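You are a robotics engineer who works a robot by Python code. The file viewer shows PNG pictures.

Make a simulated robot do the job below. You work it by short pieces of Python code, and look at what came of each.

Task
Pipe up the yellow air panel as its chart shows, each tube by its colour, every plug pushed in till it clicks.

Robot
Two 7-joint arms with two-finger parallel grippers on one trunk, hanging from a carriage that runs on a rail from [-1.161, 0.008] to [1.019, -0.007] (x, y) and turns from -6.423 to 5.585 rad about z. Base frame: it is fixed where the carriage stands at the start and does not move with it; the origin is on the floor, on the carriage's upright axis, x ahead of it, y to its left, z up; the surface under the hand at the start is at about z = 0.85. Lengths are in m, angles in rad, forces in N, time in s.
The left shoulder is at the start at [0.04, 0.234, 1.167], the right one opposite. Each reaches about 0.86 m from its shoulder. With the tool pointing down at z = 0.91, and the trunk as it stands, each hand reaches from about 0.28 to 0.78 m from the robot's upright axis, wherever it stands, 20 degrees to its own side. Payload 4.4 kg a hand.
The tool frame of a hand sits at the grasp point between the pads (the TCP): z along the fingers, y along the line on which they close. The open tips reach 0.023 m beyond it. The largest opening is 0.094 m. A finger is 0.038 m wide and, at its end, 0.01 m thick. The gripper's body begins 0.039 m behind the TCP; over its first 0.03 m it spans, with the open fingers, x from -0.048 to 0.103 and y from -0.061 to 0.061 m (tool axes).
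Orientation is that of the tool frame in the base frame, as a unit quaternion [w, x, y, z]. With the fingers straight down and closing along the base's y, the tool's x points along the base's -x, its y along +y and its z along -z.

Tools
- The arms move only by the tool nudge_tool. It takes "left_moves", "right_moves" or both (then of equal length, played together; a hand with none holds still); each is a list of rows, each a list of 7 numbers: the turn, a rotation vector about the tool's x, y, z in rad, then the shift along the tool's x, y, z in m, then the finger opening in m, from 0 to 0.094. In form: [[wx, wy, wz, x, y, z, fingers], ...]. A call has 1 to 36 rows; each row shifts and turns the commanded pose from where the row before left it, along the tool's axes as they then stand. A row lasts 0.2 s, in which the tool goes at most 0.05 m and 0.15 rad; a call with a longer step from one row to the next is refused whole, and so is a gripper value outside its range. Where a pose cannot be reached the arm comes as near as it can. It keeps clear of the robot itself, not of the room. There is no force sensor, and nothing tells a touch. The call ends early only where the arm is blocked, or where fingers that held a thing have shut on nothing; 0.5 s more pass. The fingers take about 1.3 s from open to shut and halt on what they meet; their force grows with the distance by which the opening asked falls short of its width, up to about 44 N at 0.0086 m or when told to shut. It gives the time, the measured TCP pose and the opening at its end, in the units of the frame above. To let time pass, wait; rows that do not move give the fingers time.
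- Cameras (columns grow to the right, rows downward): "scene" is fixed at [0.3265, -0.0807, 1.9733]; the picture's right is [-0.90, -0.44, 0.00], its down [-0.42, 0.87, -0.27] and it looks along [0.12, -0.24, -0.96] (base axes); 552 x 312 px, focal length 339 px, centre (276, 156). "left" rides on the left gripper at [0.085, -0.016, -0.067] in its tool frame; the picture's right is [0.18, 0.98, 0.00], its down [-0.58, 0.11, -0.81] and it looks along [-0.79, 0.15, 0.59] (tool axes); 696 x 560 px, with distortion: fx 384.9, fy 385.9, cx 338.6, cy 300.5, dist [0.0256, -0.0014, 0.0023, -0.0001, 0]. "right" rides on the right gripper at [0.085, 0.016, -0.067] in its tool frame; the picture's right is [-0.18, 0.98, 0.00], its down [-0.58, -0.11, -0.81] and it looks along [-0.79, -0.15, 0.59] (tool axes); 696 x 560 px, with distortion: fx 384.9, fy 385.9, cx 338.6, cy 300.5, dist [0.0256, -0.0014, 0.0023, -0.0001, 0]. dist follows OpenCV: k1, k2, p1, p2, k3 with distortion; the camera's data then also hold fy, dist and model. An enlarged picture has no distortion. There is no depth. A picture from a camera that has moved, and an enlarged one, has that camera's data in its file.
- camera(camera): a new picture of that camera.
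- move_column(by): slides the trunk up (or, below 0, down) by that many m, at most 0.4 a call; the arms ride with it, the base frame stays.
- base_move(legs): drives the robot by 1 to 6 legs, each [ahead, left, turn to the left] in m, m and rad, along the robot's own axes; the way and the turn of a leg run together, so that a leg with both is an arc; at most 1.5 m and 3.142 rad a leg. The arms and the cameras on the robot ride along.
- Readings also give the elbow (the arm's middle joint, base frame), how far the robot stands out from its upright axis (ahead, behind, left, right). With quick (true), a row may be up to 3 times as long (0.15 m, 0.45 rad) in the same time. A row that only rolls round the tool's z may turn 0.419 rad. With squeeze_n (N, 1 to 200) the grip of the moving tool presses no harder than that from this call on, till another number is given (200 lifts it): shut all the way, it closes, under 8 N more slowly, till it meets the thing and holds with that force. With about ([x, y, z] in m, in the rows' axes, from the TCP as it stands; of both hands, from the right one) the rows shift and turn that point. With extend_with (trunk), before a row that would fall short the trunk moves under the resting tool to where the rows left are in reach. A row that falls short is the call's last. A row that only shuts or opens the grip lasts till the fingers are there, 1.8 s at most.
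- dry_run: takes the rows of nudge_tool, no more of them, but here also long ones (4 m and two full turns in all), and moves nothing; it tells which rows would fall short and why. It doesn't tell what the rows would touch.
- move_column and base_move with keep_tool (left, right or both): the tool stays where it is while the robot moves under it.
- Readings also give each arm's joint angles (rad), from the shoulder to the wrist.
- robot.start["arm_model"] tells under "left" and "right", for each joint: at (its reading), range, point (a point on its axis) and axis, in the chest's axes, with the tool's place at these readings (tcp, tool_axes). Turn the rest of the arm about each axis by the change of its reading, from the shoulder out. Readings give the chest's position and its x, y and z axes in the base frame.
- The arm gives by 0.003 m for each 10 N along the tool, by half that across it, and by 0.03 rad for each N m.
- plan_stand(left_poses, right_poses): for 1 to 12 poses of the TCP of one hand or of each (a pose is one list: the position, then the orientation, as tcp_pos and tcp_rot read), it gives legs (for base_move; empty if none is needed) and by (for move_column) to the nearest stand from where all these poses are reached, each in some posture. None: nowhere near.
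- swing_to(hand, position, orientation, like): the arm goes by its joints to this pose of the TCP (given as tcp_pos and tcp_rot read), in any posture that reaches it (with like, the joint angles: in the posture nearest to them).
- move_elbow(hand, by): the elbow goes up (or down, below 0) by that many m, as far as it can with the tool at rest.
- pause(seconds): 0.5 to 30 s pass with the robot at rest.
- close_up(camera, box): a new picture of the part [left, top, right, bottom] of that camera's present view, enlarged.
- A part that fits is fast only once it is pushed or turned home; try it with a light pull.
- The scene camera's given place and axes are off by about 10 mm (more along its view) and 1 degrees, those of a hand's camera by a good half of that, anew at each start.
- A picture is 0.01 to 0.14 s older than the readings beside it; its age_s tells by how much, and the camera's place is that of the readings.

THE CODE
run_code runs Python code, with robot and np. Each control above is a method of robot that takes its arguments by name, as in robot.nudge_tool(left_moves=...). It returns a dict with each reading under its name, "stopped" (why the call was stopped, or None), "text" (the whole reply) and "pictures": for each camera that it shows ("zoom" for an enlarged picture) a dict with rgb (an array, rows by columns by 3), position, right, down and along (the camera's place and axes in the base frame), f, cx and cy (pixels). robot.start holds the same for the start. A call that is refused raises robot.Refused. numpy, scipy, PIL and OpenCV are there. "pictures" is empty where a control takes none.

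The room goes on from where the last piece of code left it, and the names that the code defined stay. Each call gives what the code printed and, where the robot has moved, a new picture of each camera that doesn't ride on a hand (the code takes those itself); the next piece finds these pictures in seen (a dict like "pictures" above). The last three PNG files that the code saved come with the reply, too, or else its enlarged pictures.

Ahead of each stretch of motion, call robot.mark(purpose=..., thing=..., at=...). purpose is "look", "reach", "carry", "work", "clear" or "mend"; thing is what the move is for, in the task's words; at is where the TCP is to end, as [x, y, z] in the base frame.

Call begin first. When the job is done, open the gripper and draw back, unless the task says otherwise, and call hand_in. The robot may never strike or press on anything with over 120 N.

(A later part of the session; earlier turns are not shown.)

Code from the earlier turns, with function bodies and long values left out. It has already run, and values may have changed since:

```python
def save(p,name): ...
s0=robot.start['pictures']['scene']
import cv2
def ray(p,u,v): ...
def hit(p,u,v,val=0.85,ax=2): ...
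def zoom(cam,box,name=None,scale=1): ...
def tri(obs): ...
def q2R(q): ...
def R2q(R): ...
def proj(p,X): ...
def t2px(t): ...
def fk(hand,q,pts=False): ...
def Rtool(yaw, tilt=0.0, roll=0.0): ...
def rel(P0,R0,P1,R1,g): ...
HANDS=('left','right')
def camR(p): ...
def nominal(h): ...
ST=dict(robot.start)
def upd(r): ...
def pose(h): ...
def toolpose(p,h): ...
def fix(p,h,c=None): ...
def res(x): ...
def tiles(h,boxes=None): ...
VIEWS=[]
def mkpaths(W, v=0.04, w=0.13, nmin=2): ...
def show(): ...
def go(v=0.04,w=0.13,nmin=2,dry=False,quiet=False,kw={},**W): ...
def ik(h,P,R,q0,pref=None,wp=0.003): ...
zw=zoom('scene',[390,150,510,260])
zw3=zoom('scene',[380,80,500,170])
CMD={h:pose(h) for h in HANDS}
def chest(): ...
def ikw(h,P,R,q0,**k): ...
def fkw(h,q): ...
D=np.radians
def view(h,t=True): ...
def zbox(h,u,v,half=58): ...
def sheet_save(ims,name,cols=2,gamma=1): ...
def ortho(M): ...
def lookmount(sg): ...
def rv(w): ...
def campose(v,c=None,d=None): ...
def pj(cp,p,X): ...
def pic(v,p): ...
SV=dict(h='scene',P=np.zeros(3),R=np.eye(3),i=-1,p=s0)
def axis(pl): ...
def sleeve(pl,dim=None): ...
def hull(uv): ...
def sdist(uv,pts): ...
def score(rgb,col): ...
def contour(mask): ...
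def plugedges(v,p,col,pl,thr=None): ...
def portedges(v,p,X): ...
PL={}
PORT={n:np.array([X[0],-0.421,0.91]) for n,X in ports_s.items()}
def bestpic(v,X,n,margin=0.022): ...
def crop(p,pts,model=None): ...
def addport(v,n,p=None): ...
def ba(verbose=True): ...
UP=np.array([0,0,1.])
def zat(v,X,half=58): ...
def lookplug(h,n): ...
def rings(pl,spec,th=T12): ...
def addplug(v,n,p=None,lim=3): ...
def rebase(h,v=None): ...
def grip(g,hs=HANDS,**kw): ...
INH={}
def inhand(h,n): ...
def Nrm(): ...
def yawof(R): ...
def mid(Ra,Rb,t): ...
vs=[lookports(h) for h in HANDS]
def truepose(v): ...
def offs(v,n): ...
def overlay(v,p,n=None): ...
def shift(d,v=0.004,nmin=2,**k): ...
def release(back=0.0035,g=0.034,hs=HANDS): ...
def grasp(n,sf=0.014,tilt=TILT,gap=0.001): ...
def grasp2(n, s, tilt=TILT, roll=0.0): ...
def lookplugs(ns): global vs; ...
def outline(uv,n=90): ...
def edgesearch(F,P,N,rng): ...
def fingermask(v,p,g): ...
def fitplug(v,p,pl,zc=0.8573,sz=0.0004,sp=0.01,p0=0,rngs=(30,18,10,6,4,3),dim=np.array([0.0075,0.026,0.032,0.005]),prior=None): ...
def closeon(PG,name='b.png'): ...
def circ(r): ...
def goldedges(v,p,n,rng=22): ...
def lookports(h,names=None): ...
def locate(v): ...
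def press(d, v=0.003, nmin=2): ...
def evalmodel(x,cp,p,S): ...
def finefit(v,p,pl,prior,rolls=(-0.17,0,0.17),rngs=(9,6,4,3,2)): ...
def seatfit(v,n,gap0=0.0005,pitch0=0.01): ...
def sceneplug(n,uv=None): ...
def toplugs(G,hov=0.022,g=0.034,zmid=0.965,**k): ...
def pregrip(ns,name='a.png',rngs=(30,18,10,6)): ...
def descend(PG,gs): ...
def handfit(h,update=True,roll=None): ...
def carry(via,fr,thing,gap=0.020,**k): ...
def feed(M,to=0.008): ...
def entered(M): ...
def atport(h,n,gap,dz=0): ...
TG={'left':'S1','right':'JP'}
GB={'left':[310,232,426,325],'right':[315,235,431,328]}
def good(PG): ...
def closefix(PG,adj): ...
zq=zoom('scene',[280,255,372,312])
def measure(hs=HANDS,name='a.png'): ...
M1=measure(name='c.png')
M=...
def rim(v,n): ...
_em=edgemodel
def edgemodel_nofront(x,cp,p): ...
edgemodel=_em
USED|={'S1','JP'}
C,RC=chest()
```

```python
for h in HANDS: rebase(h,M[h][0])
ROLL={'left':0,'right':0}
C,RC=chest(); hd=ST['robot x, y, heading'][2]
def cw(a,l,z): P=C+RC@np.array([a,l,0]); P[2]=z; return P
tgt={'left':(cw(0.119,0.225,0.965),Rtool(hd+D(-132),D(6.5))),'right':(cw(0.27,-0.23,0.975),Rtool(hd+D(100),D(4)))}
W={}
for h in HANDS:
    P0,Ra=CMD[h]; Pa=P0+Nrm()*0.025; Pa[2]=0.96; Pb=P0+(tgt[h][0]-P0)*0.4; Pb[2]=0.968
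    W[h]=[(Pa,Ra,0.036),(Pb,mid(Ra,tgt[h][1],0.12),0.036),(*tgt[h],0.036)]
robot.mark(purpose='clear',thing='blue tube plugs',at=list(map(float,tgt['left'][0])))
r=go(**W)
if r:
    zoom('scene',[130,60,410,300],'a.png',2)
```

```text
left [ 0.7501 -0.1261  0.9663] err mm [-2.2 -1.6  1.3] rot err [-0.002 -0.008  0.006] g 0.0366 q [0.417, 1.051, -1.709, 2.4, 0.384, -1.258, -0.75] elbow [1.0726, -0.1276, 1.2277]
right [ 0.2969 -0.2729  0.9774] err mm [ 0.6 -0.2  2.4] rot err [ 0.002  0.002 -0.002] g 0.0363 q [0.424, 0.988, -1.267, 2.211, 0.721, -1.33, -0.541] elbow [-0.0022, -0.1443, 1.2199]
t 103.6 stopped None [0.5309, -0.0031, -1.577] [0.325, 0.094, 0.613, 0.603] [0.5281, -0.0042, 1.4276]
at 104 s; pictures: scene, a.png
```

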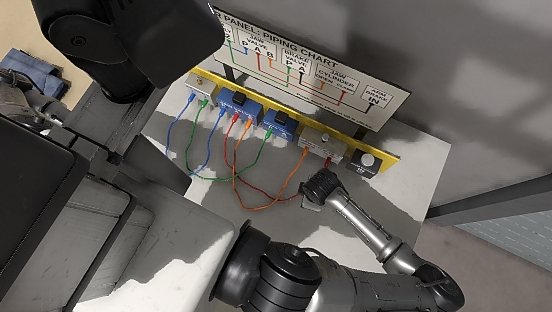

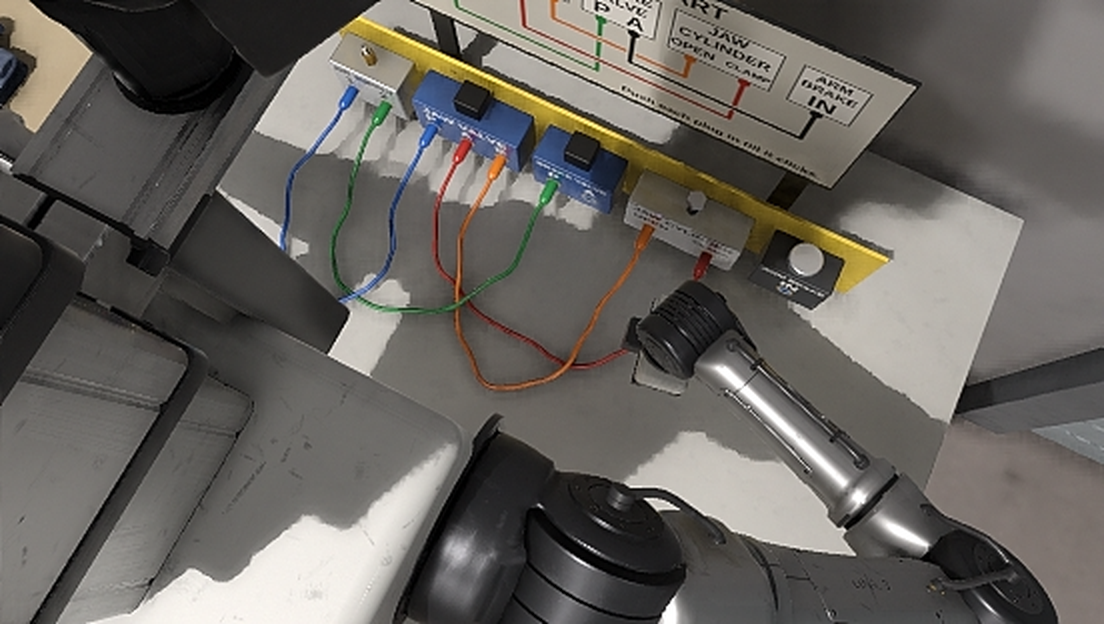

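```python
robot.mark(purpose='mend',thing='black tube (fallen)',at=[-0.062,0.029,0.026])
r=upd(robot.base_move(legs=[[0,-0.846,0],[0,0,D(34.3)]])); print(r['text'])
CMD={h:pose(h) for h in HANDS}
for h in HANDS: v=view(h,False); save(v['p'],h+'.png')
```

```text
t: 109.5
left_tcp_pos: [-0.0627, 0.022, 0.9658]
left_tcp_rot: [-0.007, 0.996, -0.074, -0.054]
left_grip_width: 0.0366
left_joint angles: [0.415, 1.051, -1.707, 2.4, 0.384, -1.258, -0.749]
left_elbow: [0.2086, 0.1937, 1.2337]
right_tcp_pos: [-0.362, -0.3497, 0.977]
right_tcp_rot: [0.032, -0.365, 0.93, 0.014]
right_grip_width: 0.0363
right_joint angles: [0.424, 0.984, -1.267, 2.211, 0.721, -1.333, -0.539]
right_elbow: [-0.6806, -0.4076, 1.2209]
trunk travel left (down, up): [-0.565, 0.205]
robot x, y, heading: [-0.3154, 0.0029, -0.992]
stands out: [0.324, 0.094, 0.613, 0.602]
chest position: [-0.3144, 0.0031, 1.4285]
chest axes: [[0.5431, -0.8397, 0.0], [0.8397, 0.5431, 0.0003], [-0.0002, -0.0002, 1.0]]
at 110 s; pictures: scene, left.png, right.png
```

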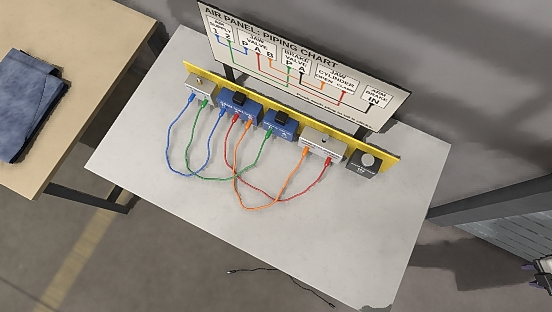

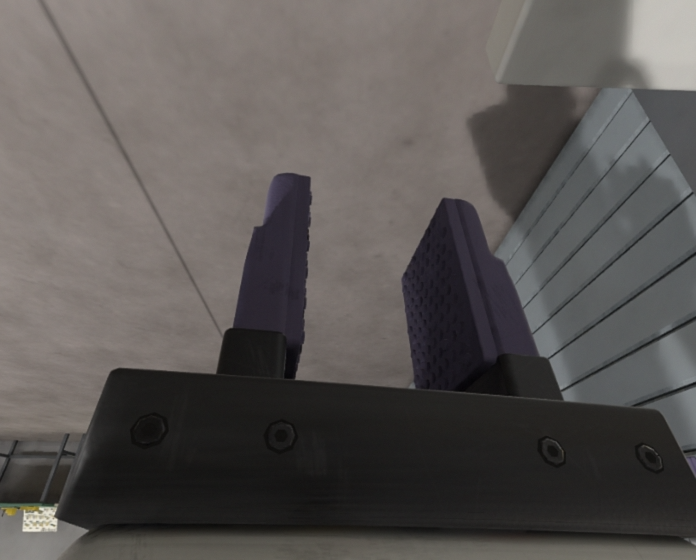

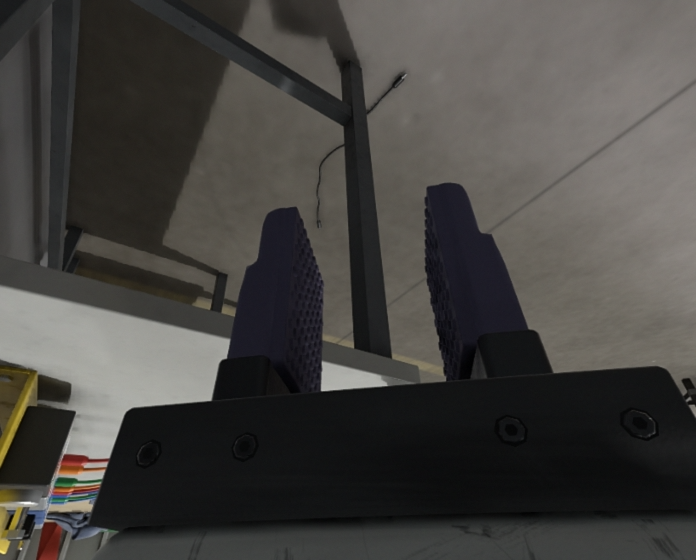

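```python
vl,vr=VIEWS[-2:]
pr=pic(vr,vr['p']); plc=pic(vl,vl['p'])
print('leg foot',hit(pr,342,64,0),hit(pr,351,61,0),hit(pr,362,66,0))
print('corner',hit(plc,497,83,0.85),hit(plc,526,0,0.85),hit(plc,695,90,0.85))
zb1=zbox('right',398,82); zb2=zbox('scene',326,299,23); zb3=zoom('scene',[215,240,345,312])
sheet_save([zb1,zb2,zb3],'a.png',gamma=0.7)
c=hit(pic(SV,zq),620/2,556/2,0.0075); PL['bkF']=np.array([0,0,0,D(172),0]); PL['bkF'][:3]=c+0.016*axis(PL['bkF'])
a=fitplug(SV,zb2,PL['bkF'],zc=0.0075,rngs=(4,3,2)); print(a[0],a[2]); PL['bkF']=a[0]
print(proj(pic(vr,zb1),a[0][:3]),proj(pic(vr,zb1),a[0][:3]-0.032*axis(a[0])))
C,RC=chest()
Gf=grasp2('bkF',[-0.0312,0,0.0213],D(6.5)); print(Gf[0])
dz=0.564*UP
seq=[CMD['left'],(np.array([-0.085,0.10,0.90]),Gf[1]),(np.array([-0.085,0.10,0.16])+dz,Gf[1]),(Gf[0]+0.022*UP+dz,Gf[1]),(Gf[0]+dz-0.004*UP,Gf[1])]
print(robot.dry_run(left_moves=[rel(*seq[i],*seq[i+1],0.036) for i in range(4)])['text'])
q=np.array(ST['left_joint angles'])
for P,R in seq[1:]:
    q,e=ikw('left',P,R,q); print(q.round(2),e,fkw('left',q)[2][3],fkw('left',q)[2][5])
```

```text
leg foot [-0.0291 -0.1123  0.    ] [-0.0471 -0.0968  0.    ] [-0.0521 -0.0662  0.    ]
corner [-0.0693 -0.0388  0.85  ] [-0.0384 -0.0371  0.85  ] [-0.0691 -0.1266  0.85  ]
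[-0.0905  0.0333  0.0075  2.994  -0.    ] 0.47890375109907124
[370.9055 242.176 ] [315.9415 298.9197]
[-0.0575  0.0283  0.0251]
every row is in reach
[ 0.22  1.05 -1.79  2.22  0.11 -1.07 -0.66] 2.5102436986468788e-05 [0.1861 0.231  1.2194] [-0.0668  0.0972  1.061 ]
[ 0.16  0.75 -1.77  1.55  0.13 -0.7  -0.67] 4.396443285878348e-05 [0.1217 0.1885 1.1362] [-0.0668  0.0972  0.885 ]
[ 0.27  0.39 -1.92  0.86  0.52 -0.34 -0.88] 0.00014127611794860625 [0.0473 0.0884 1.0812] [-0.0393  0.0256  0.7722]
[ 0.26  0.25 -2.07  0.59  0.81 -0.19 -1.02] 0.00019376949550146714 [0.0047 0.0654 1.0678] [-0.0394  0.0256  0.7463]
at 110 s; pictures: scene, a.png
```

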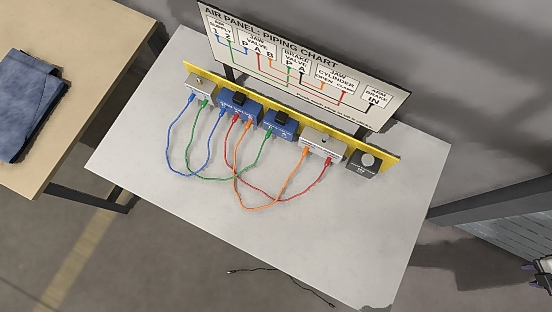

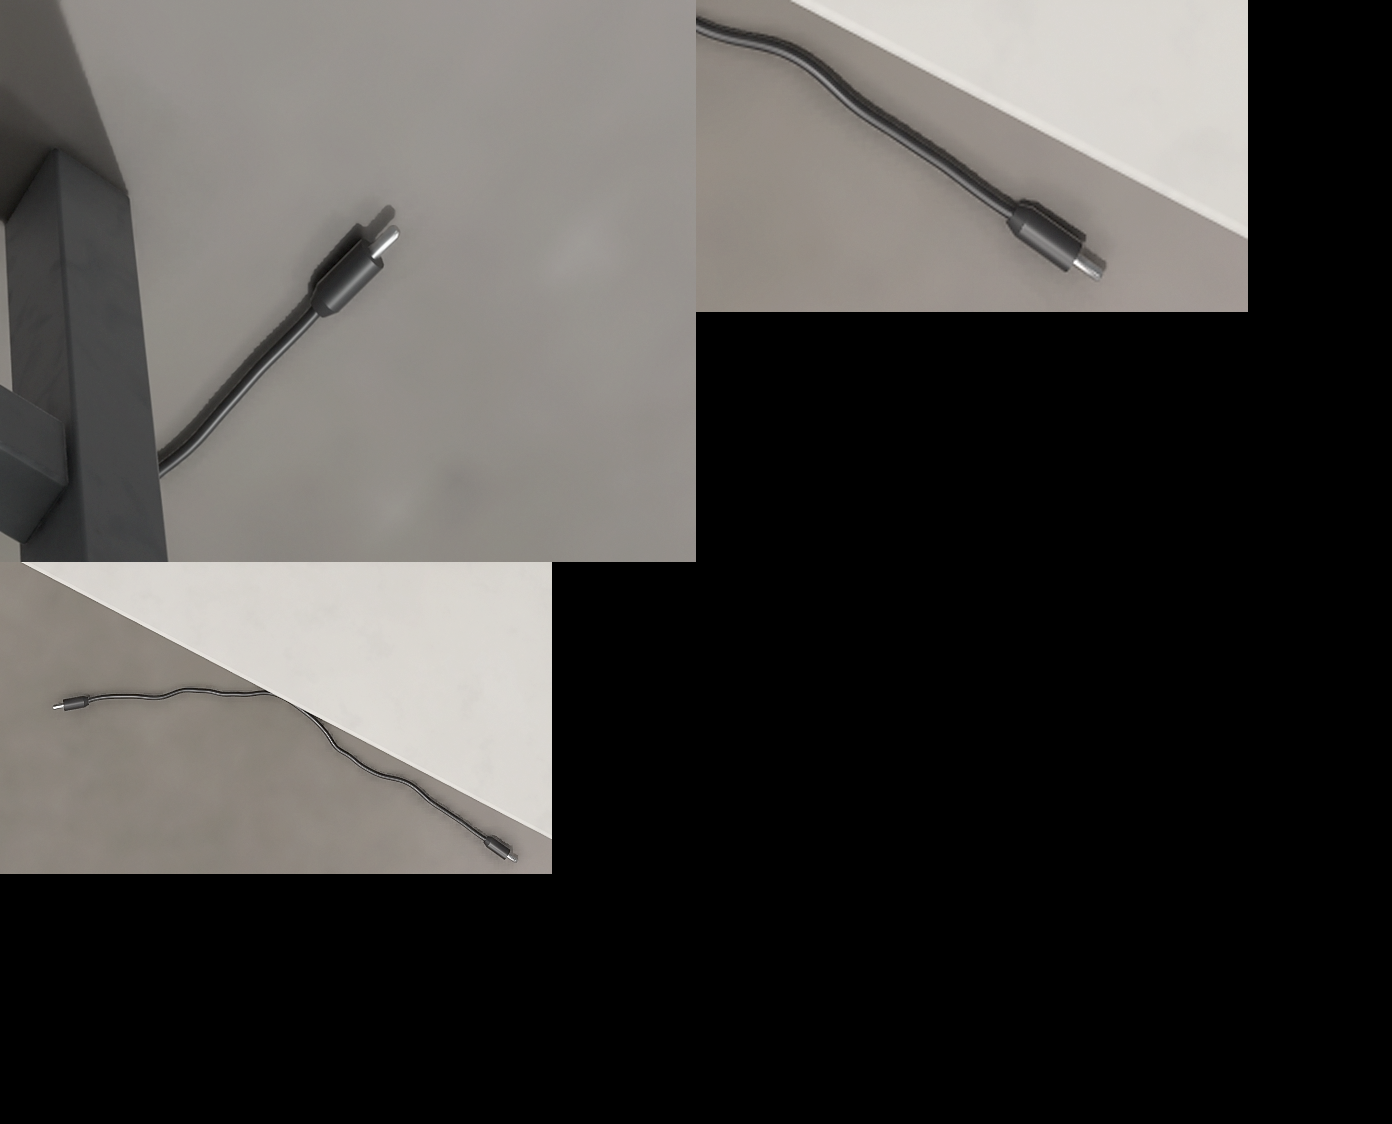

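```python
robot.mark(purpose='mend',thing='black tube plug on the floor',at=list(map(float,Gf[0])))
r=go(left=[([-0.083,0.09,0.91],Gf[1],0.036),([-0.085,0.10,0.724],Gf[1],0.036)])
def column(by):
    C0=np.array(ST['chest position']); r=upd(robot.move_column(by=float(by)))
    for h in HANDS: CMD[h]=pose(h)
    print(r['stopped'],ST['trunk travel left (down, up)']); show(); return r
if r and not r['stopped']:
    column(-0.4)
    for h in HANDS: v=view(h,False); save(v['p'],h+'.png')
```

```text
left [-0.085   0.1     0.7233] err mm [ 0.   0.  -0.7] rot err [ 0.001  0.001 -0.005] g 0.0366 q [0.164, 0.747, -1.778, 1.546, 0.133, -0.695, -0.67] elbow [0.1237, 0.1841, 1.1345]
right [-0.3623 -0.3498  0.9771] err mm [-0.3 -0.1  0.1] rot err [ 0.     0.    -0.003] g 0.0363 q [0.424, 0.984, -1.267, 2.211, 0.719, -1.332, -0.539] elbow [-0.6832, -0.4043, 1.2205]
t 111.8 stopped None [-0.3154, 0.0029, -0.994] [0.324, 0.094, 0.543, 0.603] [-0.3145, 0.003, 1.4286]
None [-0.165, 0.605]
left [-0.0833  0.0989  0.3253] err mm [0. 0. 0.] rot err [0. 0. 0.] g 0.0366 q [0.166, 0.749, -1.782, 1.553, 0.129, -0.698, -0.667] elbow [0.1205, 0.1844, 0.7364]
right [-0.3614 -0.3497  0.577 ] err mm [0. 0. 0.] rot err [0. 0. 0.] g 0.0363 q [0.424, 0.988, -1.265, 2.217, 0.721, -1.333, -0.538] elbow [-0.6829, -0.4062, 0.8214]
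t 117.0 stopped None [-0.3154, 0.0029, -0.994] [0.324, 0.094, 0.544, 0.603] [-0.3145, 0.0021, 1.0281]
at 117 s; pictures: scene, left.png, right.png
```

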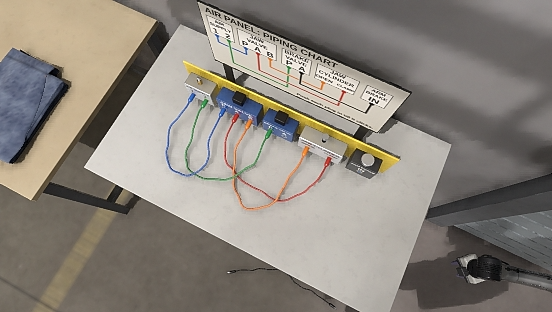

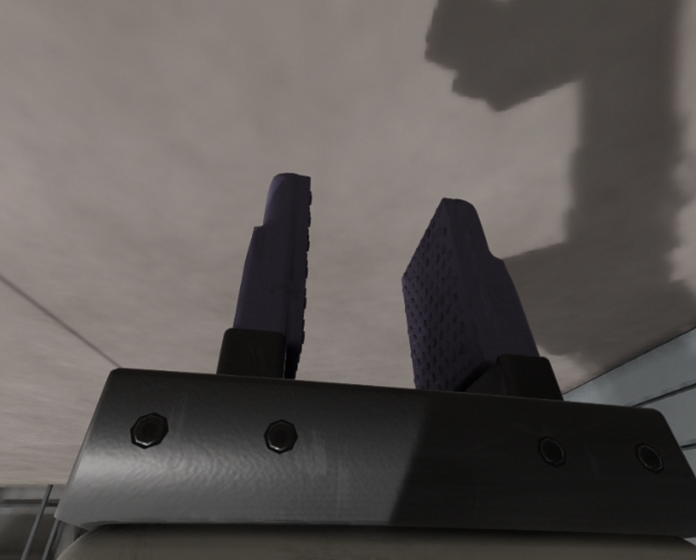

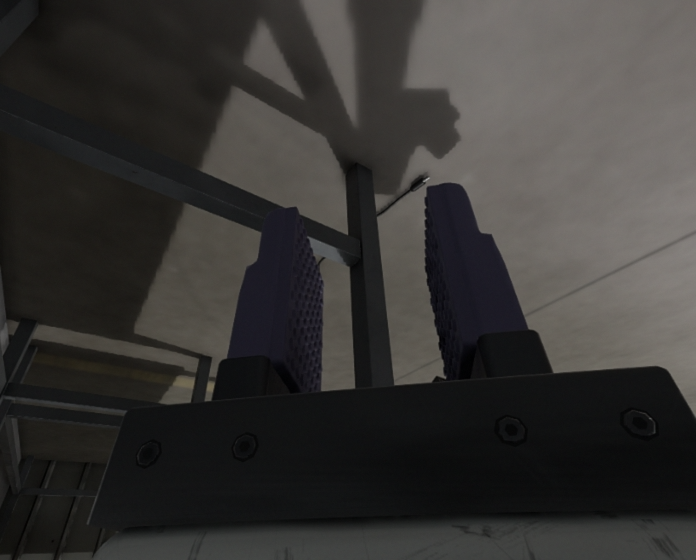

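```python
r=column(-0.161)
NS={'left':'bkF'}; SH={'left':np.array([-0.0312,0,0.0212])}; TL={'left':D(6.5)}
if not r['stopped']:
    r=go(v=0.025,left=[(Gf[0]+[-0.003,0.012,0.06],Gf[1],0.036),(Gf[0]+0.028*UP,Gf[1],0.036)])
    if r:
        lookplugs(NS)
        v=view('right',False); save(v['p'],'b.png'); zoom('right',[320,140,460,260],'c.png')
```

```text
None [-0.004, 0.766]
left [-0.0856  0.0996  0.163 ] err mm [0. 0. 0.] rot err [0. 0. 0.] g 0.0366 q [0.164, 0.75, -1.778, 1.557, 0.131, -0.702, -0.668] elbow [0.1227, 0.1889, 0.5746]
right [-0.3627 -0.3504  0.416 ] err mm [0. 0. 0.] rot err [0. 0. 0.] g 0.0363 q [0.426, 0.988, -1.265, 2.218, 0.723, -1.335, -0.538] elbow [-0.6801, -0.4069, 0.6582]
t 119.4 stopped None [-0.3154, 0.0029, -0.994] [0.324, 0.094, 0.545, 0.603] [-0.3147, 0.0028, 0.8659]
left [-0.0559  0.0269  0.0523] err mm [ 1.6 -1.4 -0.8] rot err [-0.006 -0.001  0.006] g 0.0366 q [0.26, 0.407, -1.883, 0.88, 0.501, -0.353, -0.888] elbow [0.0495, 0.0906, 0.5188]
right [-0.3617 -0.3503  0.4155] err mm [ 1.   0.1 -0.5] rot err [0. 0. 0.] g 0.0363 q [0.426, 0.986, -1.265, 2.215, 0.721, -1.333, -0.539] elbow [-0.6801, -0.4069, 0.6582]
t 121.2 stopped None [-0.3154, 0.0029, -0.994] [0.324, 0.094, 0.433, 0.603] [-0.3148, 0.0026, 0.8663]
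at 121 s; pictures: scene, a.png, b.png, c.png
```

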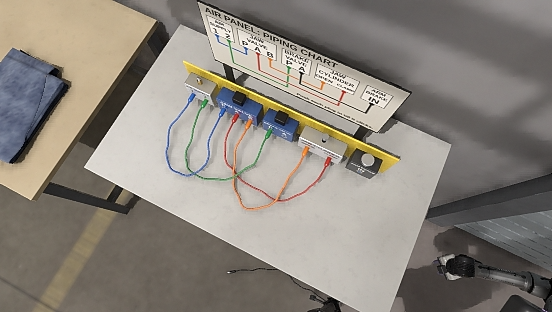

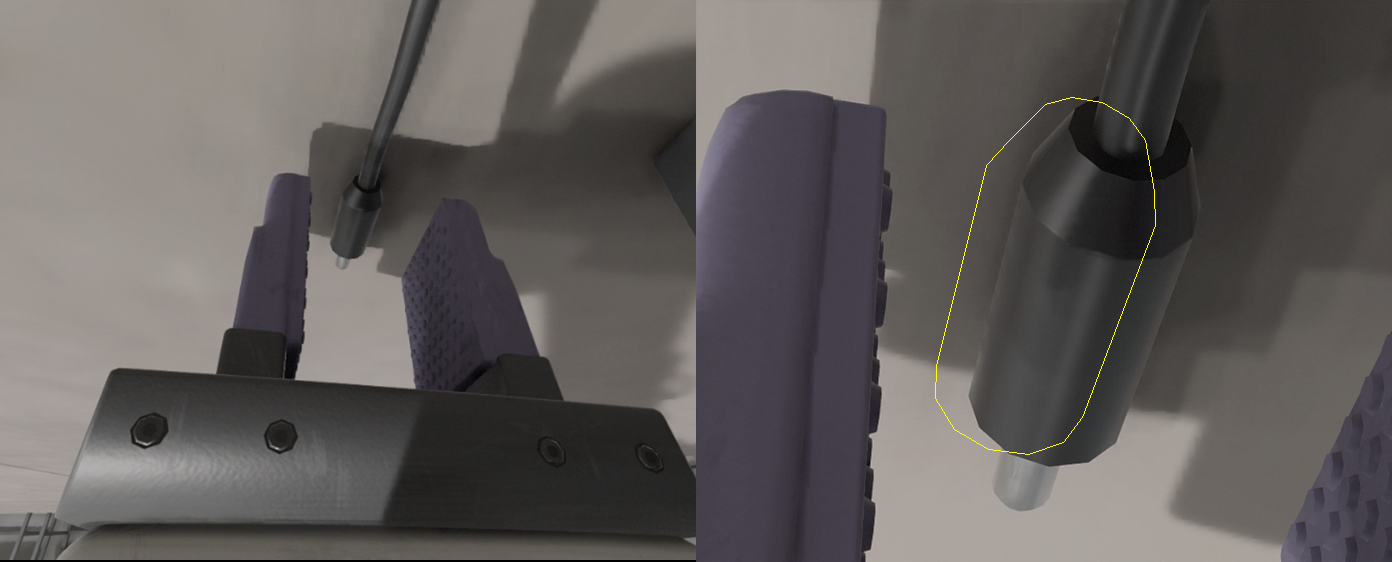

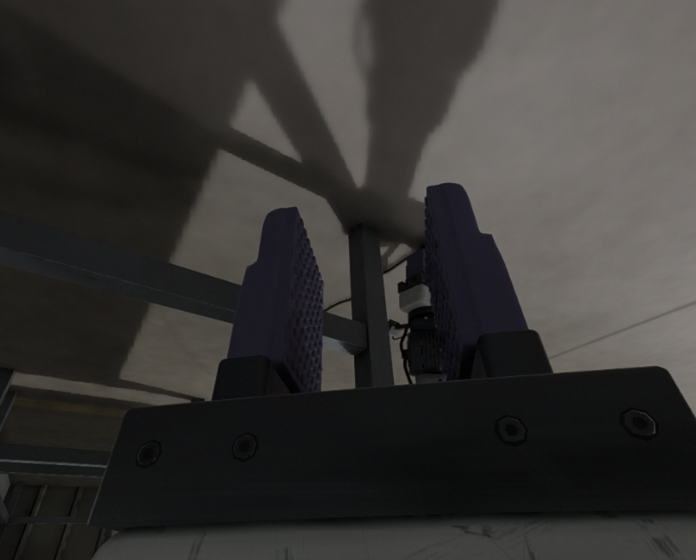

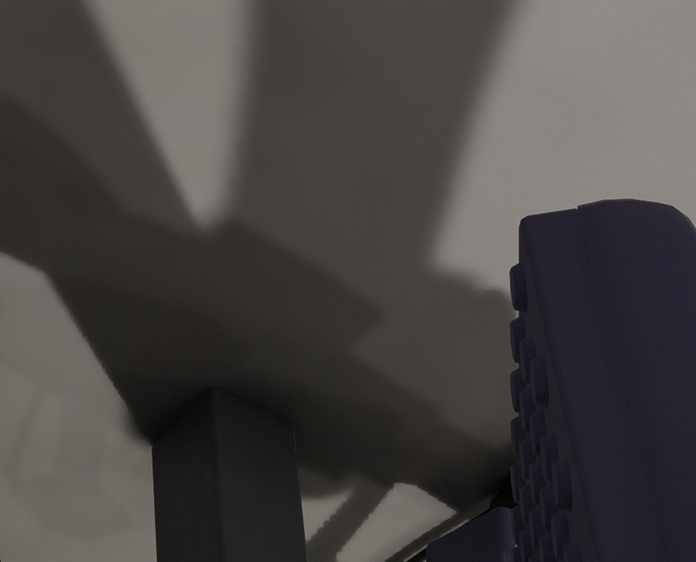

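```python
v=vs[0]; pz=pic(v,v['z']['bkF']); c0=proj(pz,PL['bkF'][:3]-0.016*axis(PL['bkF']))
PL['bkF'][:3]=hit(pz,c0[0]+38,c0[1]+7,0.0075)+0.016*axis(PL['bkF'])
def pregrip(ns,name='a.png',rngs=(16,10,6,4,3,2)):
    ims=[];out={}
    for v in vs:
        n=ns[v['h']]; z0=PL[n][2]; best=None; e1=np.array([-np.sin(PL[n][3]),np.cos(PL[n][3]),0])
        for d1,d2 in[(0,0),(1,1),(1,-1),(-1,1),(-1,-1)]:
            pl=PL[n].copy(); pl[:3]+=0.001*d1*e1+0.0015*d2*axis(pl)
            a=finefit(v,v['z'][n],pl,lambda x:[(x[2]-z0)/0.002,x[4]/0.02],rngs=rngs)
            if best is None or a[2]/len(a[1])<best[2]/len(best[1]): best=a
        a=best; ims.append(a[3]); s=v['R'].T@(a[0][:3]-v['P']); ax=v['R'].T@axis(a[0]); print(v['h'],a[0],'in tool',s,ax,round(a[2],2),len(a[1])); out[v['h']]=(s,ax,a[2],a[0][:5])
    sheet_save([(255*(v['p']['rgb']/255)**0.7).astype(np.uint8) for v in vs]+ims,name); return out
PG=pregrip(NS,'b.png')
if PG['left'][2]<0.45 and abs(PG['left'][3][2]-0.0075)<0.002:
    PG=descend(PG,{'left':0.036})
```

```text
left [-0.0882  0.0297  0.0106  3.0043  0.0494 -0.2727] in tool [-0.0275  0.0015  0.0451] [-0.998   0.005   0.0625] 0.3 69
at 121 s; pictures: b.png
```

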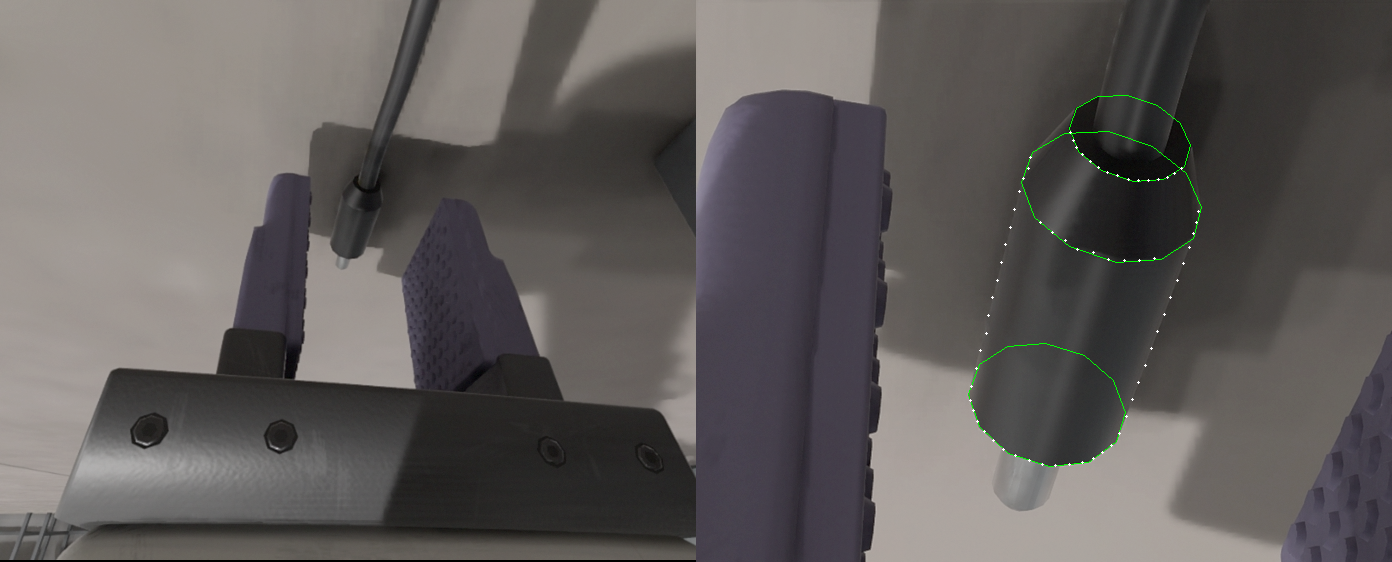

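```python
a=finefit(v,v['z']['bkF'],PG['left'][3],lambda x:[(x[2]-0.0075-0.026*x[4])/0.002,x[4]/0.2],rngs=(5,3,2)); print(a[0],a[2]); PL['bkF']=a[0][:5]
SH={'left':np.array([-0.0303,0,0.0212])}; TL={'left':D(5.5)}
rebase('left'); Gf=grasp2('bkF',SH['left'],TL['left']); print(Gf[0],'rear corner z',(Gf[0]+Gf[1]@[0.0185,0,0.023])[2])
r=go(v=0.008,left=[(*Gf,0.036)])
if r:
    lookplugs(NS); v=vs[0]; p0=PL['bkF'].copy()
    a=finefit(v,v['z']['bkF'],p0,lambda x:[(x[2]-p0[2])/0.002,(x[4]-p0[4])/0.01],rngs=(25,16,10,6,4,3,2)); PG={'left':(v['R'].T@(a[0][:3]-v['P']),v['R'].T@axis(a[0]),a[2],a[0][:5])}; print(PG)
    sheet_save([v['p'],a[3]],'a.png')
```

```text
[-0.0889  0.0297  0.0101  3.0034  0.0595 -0.2592] 0.2825792882221473
[-0.056   0.0251  0.0264] rear corner z 0.0008082415231292946
left [-0.0556  0.0265  0.0264] err mm [0.4 1.4 0. ] rot err [-0.001 -0.003 -0.   ] g 0.0366 q [0.297, 0.255, -2.169, 0.604, 1.023, -0.145, -1.133] elbow [0.014, 0.0589, 0.508]
right [-0.3618 -0.3499  0.4153] err mm [ 0.9  0.5 -0.7] rot err [0. 0. 0.] g 0.0363 q [0.426, 0.986, -1.265, 2.215, 0.721, -1.333, -0.539] elbow [-0.6801, -0.4069, 0.6582]
t 122.6 stopped None [-0.3154, 0.0029, -0.994] [0.324, 0.094, 0.382, 0.603] [-0.3149, 0.0028, 0.8663]
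{'left': (array([-0.0305,  0.0015,  0.0218]), array([-0.9957,  0.0014,  0.0925]), np.float64(0.22568164522159356), array([-0.0889,  0.0296,  0.0095,  3.0046,  0.0598]))}
at 123 s; pictures: scene, a.png
```

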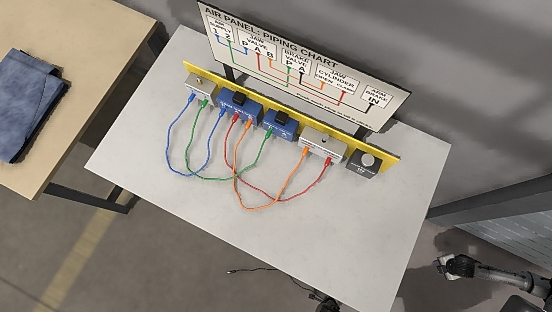

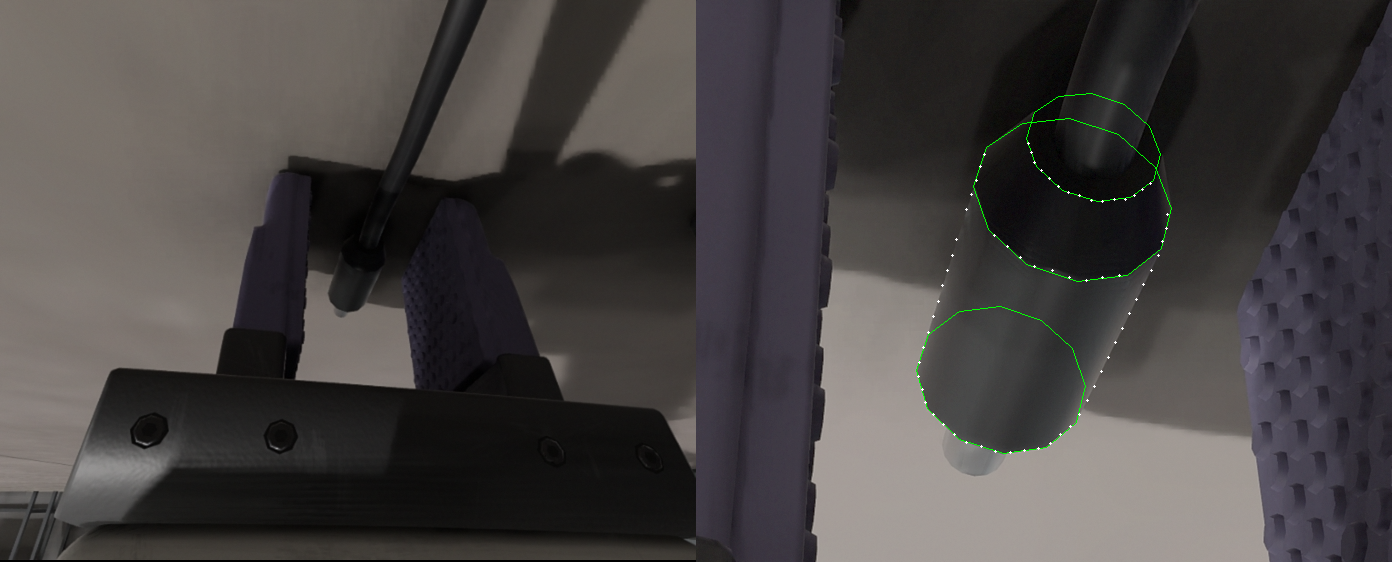

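```python
closefix(PG,{'left':[0,0.0008,0.0008]})
INH['left']=(np.array([-0.0305,0,0.0213]),INH['left'][1])
GB['left']=[310,234,426,327]
sheet_save([handfit('left',False)],'a.png',gamma=0.7)
```

```text
left [-0.056   0.0237  0.0274] err mm [ 0.3 -0.6  1.8] rot err [-0.001 -0.003 -0.002] g 0.0134 q [0.298, 0.253, -2.173, 0.602, 1.028, -0.147, -1.134] elbow [0.0117, 0.0535, 0.5104]
right [-0.3616 -0.35    0.4153] err mm [ 1.1  0.4 -0.7] rot err [0. 0. 0.] g 0.0363 q [0.426, 0.988, -1.265, 2.213, 0.721, -1.333, -0.539] elbow [-0.6801, -0.4069, 0.6582]
t 123.6 stopped None [-0.3154, 0.0029, -0.994] [0.324, 0.094, 0.381, 0.603] [-0.3148, 0.0027, 0.8663]
left in hand [-0.0305  0.      0.0213] [-0.9957  0.      0.0925] -> [-0.0304 -0.      0.0214] [-0.9966  0.0019  0.0822] 0.23
at 124 s; pictures: scene, a.png
```

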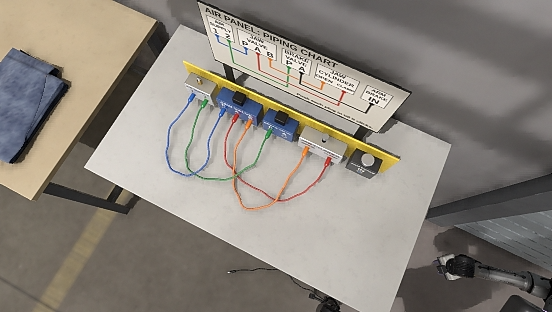

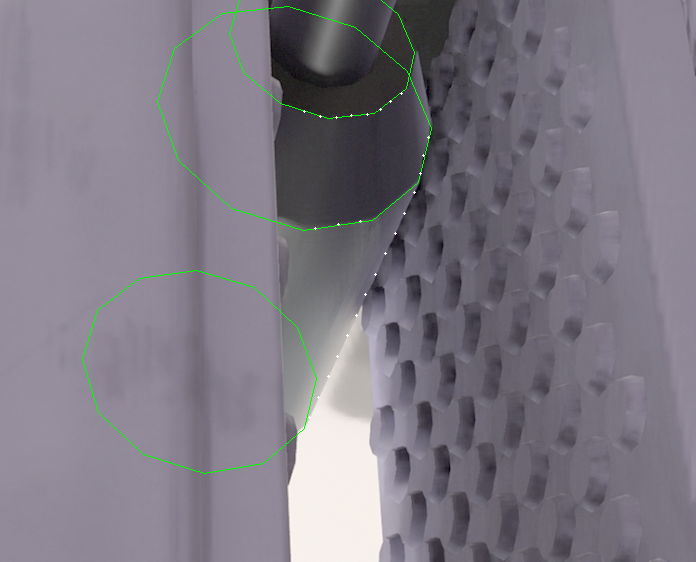

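```python
INH['left']=(np.array([-0.0304,0,0.0214]),np.array([-0.9963,0,0.086]))
robot.mark(purpose='mend',thing='black tube',at=[-0.07,0.10,0.965])
r=go(v=0.03,w=0.08,left=[([-0.075,0.07,0.11],Rtool(D(182),D(6)),0),([-0.07,0.10,0.40],Rtool(D(197),D(5)),0)])
if r:
    for h in HANDS: v=view(h,False); save(v['p'],h+'.png')
    zoom('scene',[200,220,370,312],'a.png',2)
```

```text
left [-0.0708  0.1007  0.4001] err mm [-0.8  0.7  0.1] rot err [ 0.005 -0.002 -0.006] g 0.0134 q [-0.01, 1.183, -1.506, 2.426, 0.084, -1.164, -0.337] elbow [0.183, 0.2777, 0.6944]
right [-0.3616 -0.35    0.4153] err mm [ 1.1  0.4 -0.7] rot err [0. 0. 0.] g 0.0363 q [0.426, 0.988, -1.265, 2.213, 0.721, -1.332, -0.539] elbow [-0.6801, -0.4069, 0.6582]
t 127.0 stopped None [-0.3154, 0.0029, -0.994] [0.324, 0.094, 0.634, 0.603] [-0.3148, 0.0028, 0.8662]
at 127 s; pictures: scene, left.png, right.png, a.png
```

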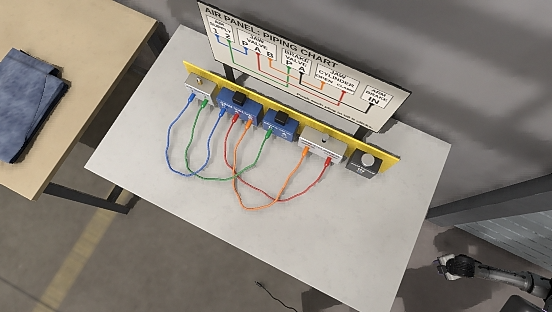

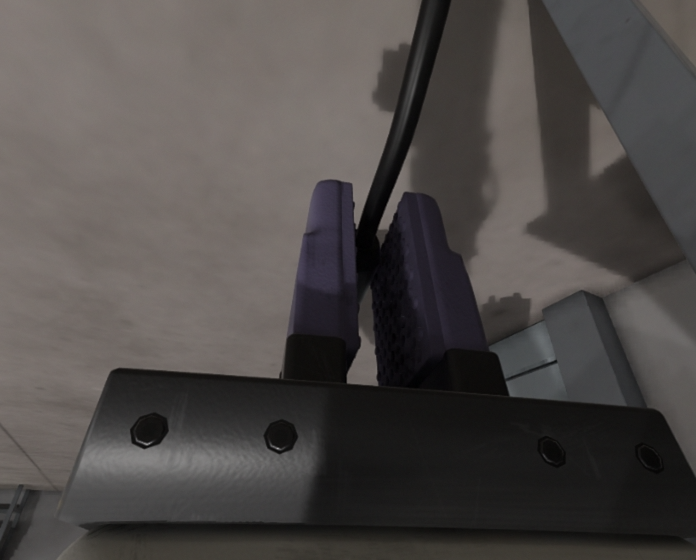

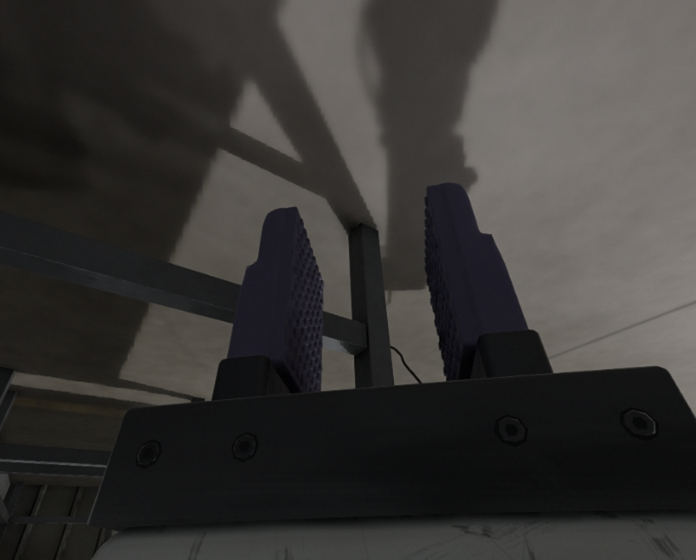

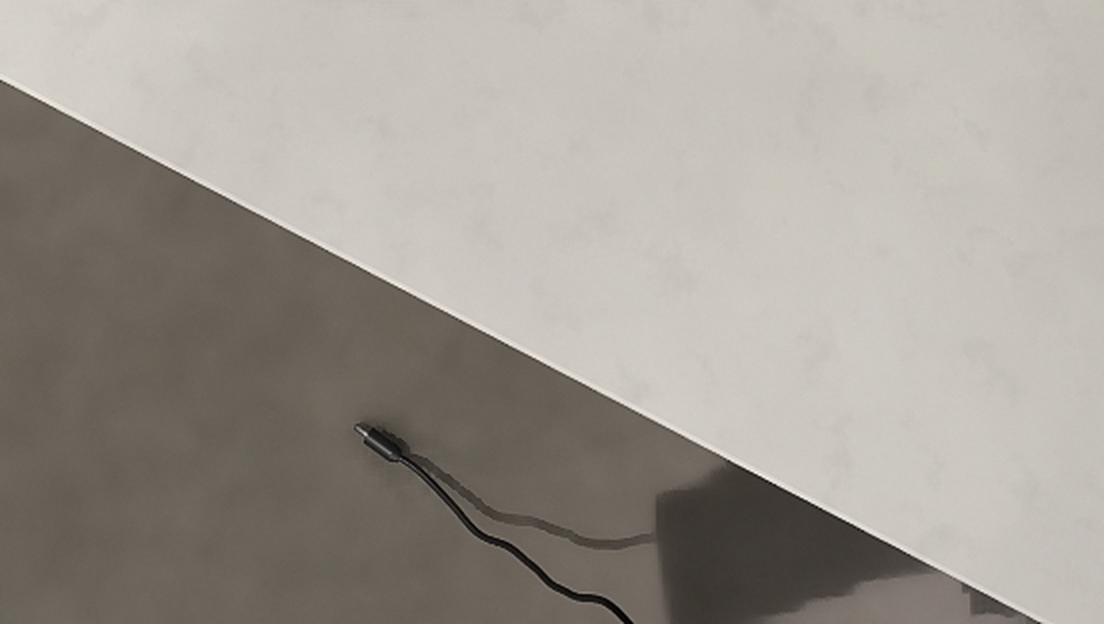

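```python
r=column(0.3)
vr=view('right',False); zt1=zoom('scene',[200,220,370,312])
r=column(0.262)
for h in HANDS: v=view(h,False)
sheet_save([vr['p'],zt1,VIEWS[-2]['p'],VIEWS[-1]['p']],'a.png',gamma=0.6)
C,RC=chest(); hd=np.arctan2(RC[1,0],RC[0,0])
for zz in(1.40,1.45):
  for al in[(0.33,0.12),(0.36,0.12),(0.33,0.05)]:
    print(zz,al); go(dry=True,left=[(cw(0.07,0.27,0.97),Rtool(hd+D(-30),D(5)),0),(cw(0.18,0.20,1.02),Rtool(hd+D(45),D(5)),0),(cw(0.31,0.13,1.18),Rtool(hd+D(85),D(5)),0),(cw(*al,zz),Rtool(hd+D(90),D(5)),0)])
```

```text
None [-0.304, 0.466]
left [-0.0698  0.0996  0.7005] err mm [0. 0. 0.] rot err [0. 0. 0.] g 0.0134 q [0.01, 1.182, -1.531, 2.424, 0.082, -1.162, -0.328] elbow [0.1884, 0.2722, 0.9994]
right [-0.3607 -0.3499  0.7144] err mm [0. 0. 0.] rot err [0. 0. 0.] g 0.0363 q [0.424, 0.986, -1.269, 2.211, 0.719, -1.33, -0.539] elbow [-0.6805, -0.4047, 0.9591]
t 131.4 stopped None [-0.3154, 0.0029, -0.994] [0.324, 0.094, 0.634, 0.603] [-0.3146, 0.0028, 1.1661]
None [-0.566, 0.204]
left [-0.0716  0.1007  0.9615] err mm [0. 0. 0.] rot err [0. 0. 0.] g 0.0134 q [0.007, 1.182, -1.527, 2.423, 0.082, -1.161, -0.328] elbow [0.1821, 0.2762, 1.2597]
right [-0.3604 -0.3508  0.977 ] err mm [0. 0. 0.] rot err [0. 0. 0.] g 0.0363 q [0.426, 0.986, -1.269, 2.21, 0.719, -1.33, -0.539] elbow [-0.6855, -0.4059, 1.2203]
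t 135.4 stopped None [-0.3154, 0.0029, -0.994] [0.324, 0.094, 0.634, 0.603] [-0.3155, 0.0029, 1.4285]
1.4 (0.33, 0.12)
DRY 33 left hand would fall short: row 27, 28, 29, 30, 31, 32, 33 (row 27: joint 6, 7 at its end (1 is at the shoulder); short by 0.034 m and 0.087 rad; another posture of the arm reaches the last pose; with extend_with the robot looks for a place from which the rows are in reach)
1.4 (0.36, 0.12)
DRY 33 left hand would fall short: row 26, 27, 28, 29, 30, 31, 32, 33 (row 26: joint 6, 7 at its end (1 is at the shoulder); short by 0.005 m and 0.017 rad; another posture of the arm reaches the last pose; with extend_with the robot looks for a place from which the rows are in reach)
1.4 (0.33, 0.05)
DRY 33 left hand would fall short: row 26, 27, 28, 29, 30, 31, 32, 33 (row 26: joint 6, 7 at its end (1 is at the shoulder); short by 0.011 m and 0.035 rad; another posture of the arm reaches the last pose; with extend_with the robot looks for a place from which the rows are in reach)
1.45 (0.33, 0.12)
DRY 34 left hand would fall short: row 26, 27, 28, 29, 30, 31, 32, 33, 34 (row 26: joint 6, 7 at its end (1 is at the shoulder); short by 0.007 m and 0.017 rad; another posture of the arm reaches the last pose; with extend_with the robot looks for a place from which the rows are in reach)
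1.45 (0.36, 0.12)
DRY 34 left hand would fall short: row 26, 27, 28, 29, 30, 31, 32, 33, 34 (row 26: joint 6, 7 at its end (1 is at the shoulder); short by 0.011 m and 0.035 rad; another posture of the arm reaches the last pose; with extend_with the robot looks for a place from which the rows are in reach)
1.45 (0.33, 0.05)
DRY 35 left hand would fall short: row 27, 28, 29, 30, 31, 32, 33, 34, 35 (row 27: joint 6, 7 at its end (1 is at the shoulder); short by 0.024 m and 0.087 rad; another posture of the arm reaches the last pose; with extend_with the robot looks for a place from which the rows are in reach)
at 137 s; pictures: scene, a.png
```

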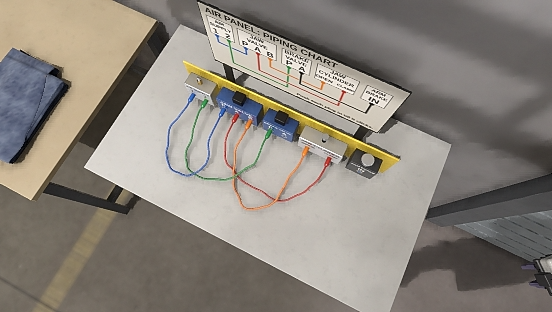

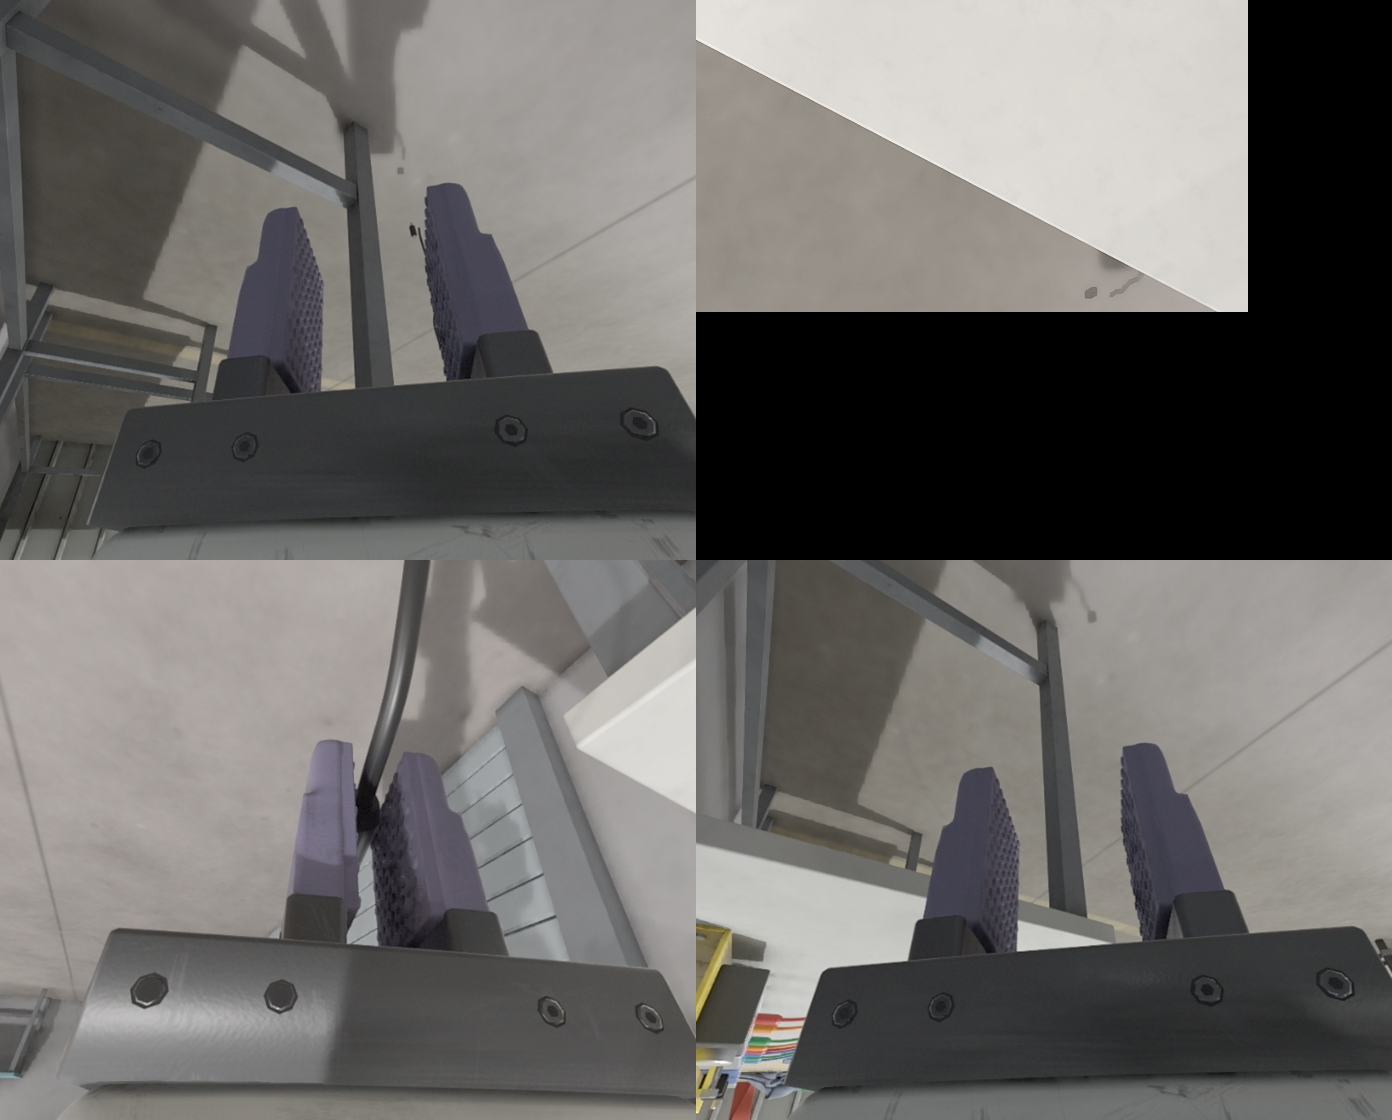

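```python
o,d=ray(pic(vr,vr['p']),412,229)
for zz in(0.12,0.16,0.2,0.25): X=o+d*(zz-o[2])/d[2]; print(X,X-[-0.07,0.1,0.7])
print('shadow',hit(pic(vr,vr['p']),400,170,0),hit(pic(SV,zt1),1091-696,293,0),hit(pic(VIEWS[-1],VIEWS[-1]['p']),1091-696,616-560,0))
for yw in(30,45,60):
  for zz in(1.40,1.45):
    print(yw,zz); go(dry=True,left=[(cw(0.07,0.27,0.97),Rtool(hd+D(-50),D(5)),0),(cw(0.18,0.20,1.02),Rtool(hd+D(10),D(5)),0),(cw(0.32,0.14,1.18),Rtool(hd+D(yw-5),D(5)),0),(cw(0.34,0.13,zz),Rtool(hd+D(yw),D(5)),0)])
sheet_save([handfit('left',False)],'a.png',gamma=0.7)
```

```text
[0.052  0.1305 0.12  ] [ 0.122   0.0305 -0.58  ]
[0.0224 0.0976 0.16  ] [ 0.0924 -0.0024 -0.54  ]
[-0.0072  0.0647  0.2   ] [ 0.0628 -0.0353 -0.5   ]
[-0.0443  0.0235  0.25  ] [ 0.0257 -0.0765 -0.45  ]
shadow [-0.0006  0.0646  0.    ] [-0.0278  0.0581  0.    ] [-0.1127 -0.0113  0.    ]
30 1.4
DRY 28 left hand would fall short: row 16, 17, 18, 19, 20, 21, 22, 23, 24, 25, 26, 27, 28 (row 16: joint 4 at its end (1 is at the shoulder); short by 0.024 m and 0.14 rad; another posture of the arm reaches the last pose; with extend_with the robot looks for a place from which the rows are in reach)
30 1.45
DRY 30 left hand would fall short: row 16, 18, 19, 20, 21, 22, 23, 24, 25, 26, 27, 28, 29, 30 (row 16: joint 4 at its end (1 is at the shoulder); short by 0.023 m and 0.122 rad; another posture of the arm reaches the last pose; with extend_with the robot looks for a place from which the rows are in reach)
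45 1.4
DRY 28 left hand would fall short: row 16, 17, 18, 19, 20, 21, 22, 23, 24, 25, 26, 27, 28 (row 16: joint 4 at its end (1 is at the shoulder); short by 0.024 m and 0.14 rad; another posture of the arm reaches the last pose; with extend_with the robot looks for a place from which the rows are in reach)
45 1.45
DRY 30 left hand would fall short: row 16, 18, 19, 20, 21, 22, 23, 24, 25, 26, 27, 28, 29, 30 (row 16: joint 4 at its end (1 is at the shoulder); short by 0.023 m and 0.122 rad; another posture of the arm reaches the last pose; with extend_with the robot looks for a place from which the rows are in reach)
60 1.4
DRY 29 left hand would fall short: row 16, 18, 19, 20, 21, 22, 23, 24, 25, 26, 27, 28, 29 (row 16: joint 4 at its end (1 is at the shoulder); short by 0.023 m and 0.122 rad; another posture of the arm reaches the last pose; with extend_with the robot looks for a place from which the rows are in reach)
60 1.45
DRY 30 left hand would fall short: row 16, 18, 19, 20, 21, 22, 23, 24, 25, 26, 27, 28, 29, 30 (row 16: joint 4 at its end (1 is at the shoulder); short by 0.023 m and 0.122 rad; another posture of the arm reaches the last pose; with extend_with the robot looks for a place from which the rows are in reach)
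left in hand [-0.0304  0.      0.0214] [-0.9963  0.      0.086 ] -> [-0.0304 -0.0001  0.0215] [-0.9962  0.0003  0.0866] 0.34
at 140 s; pictures: scene, a.png
```

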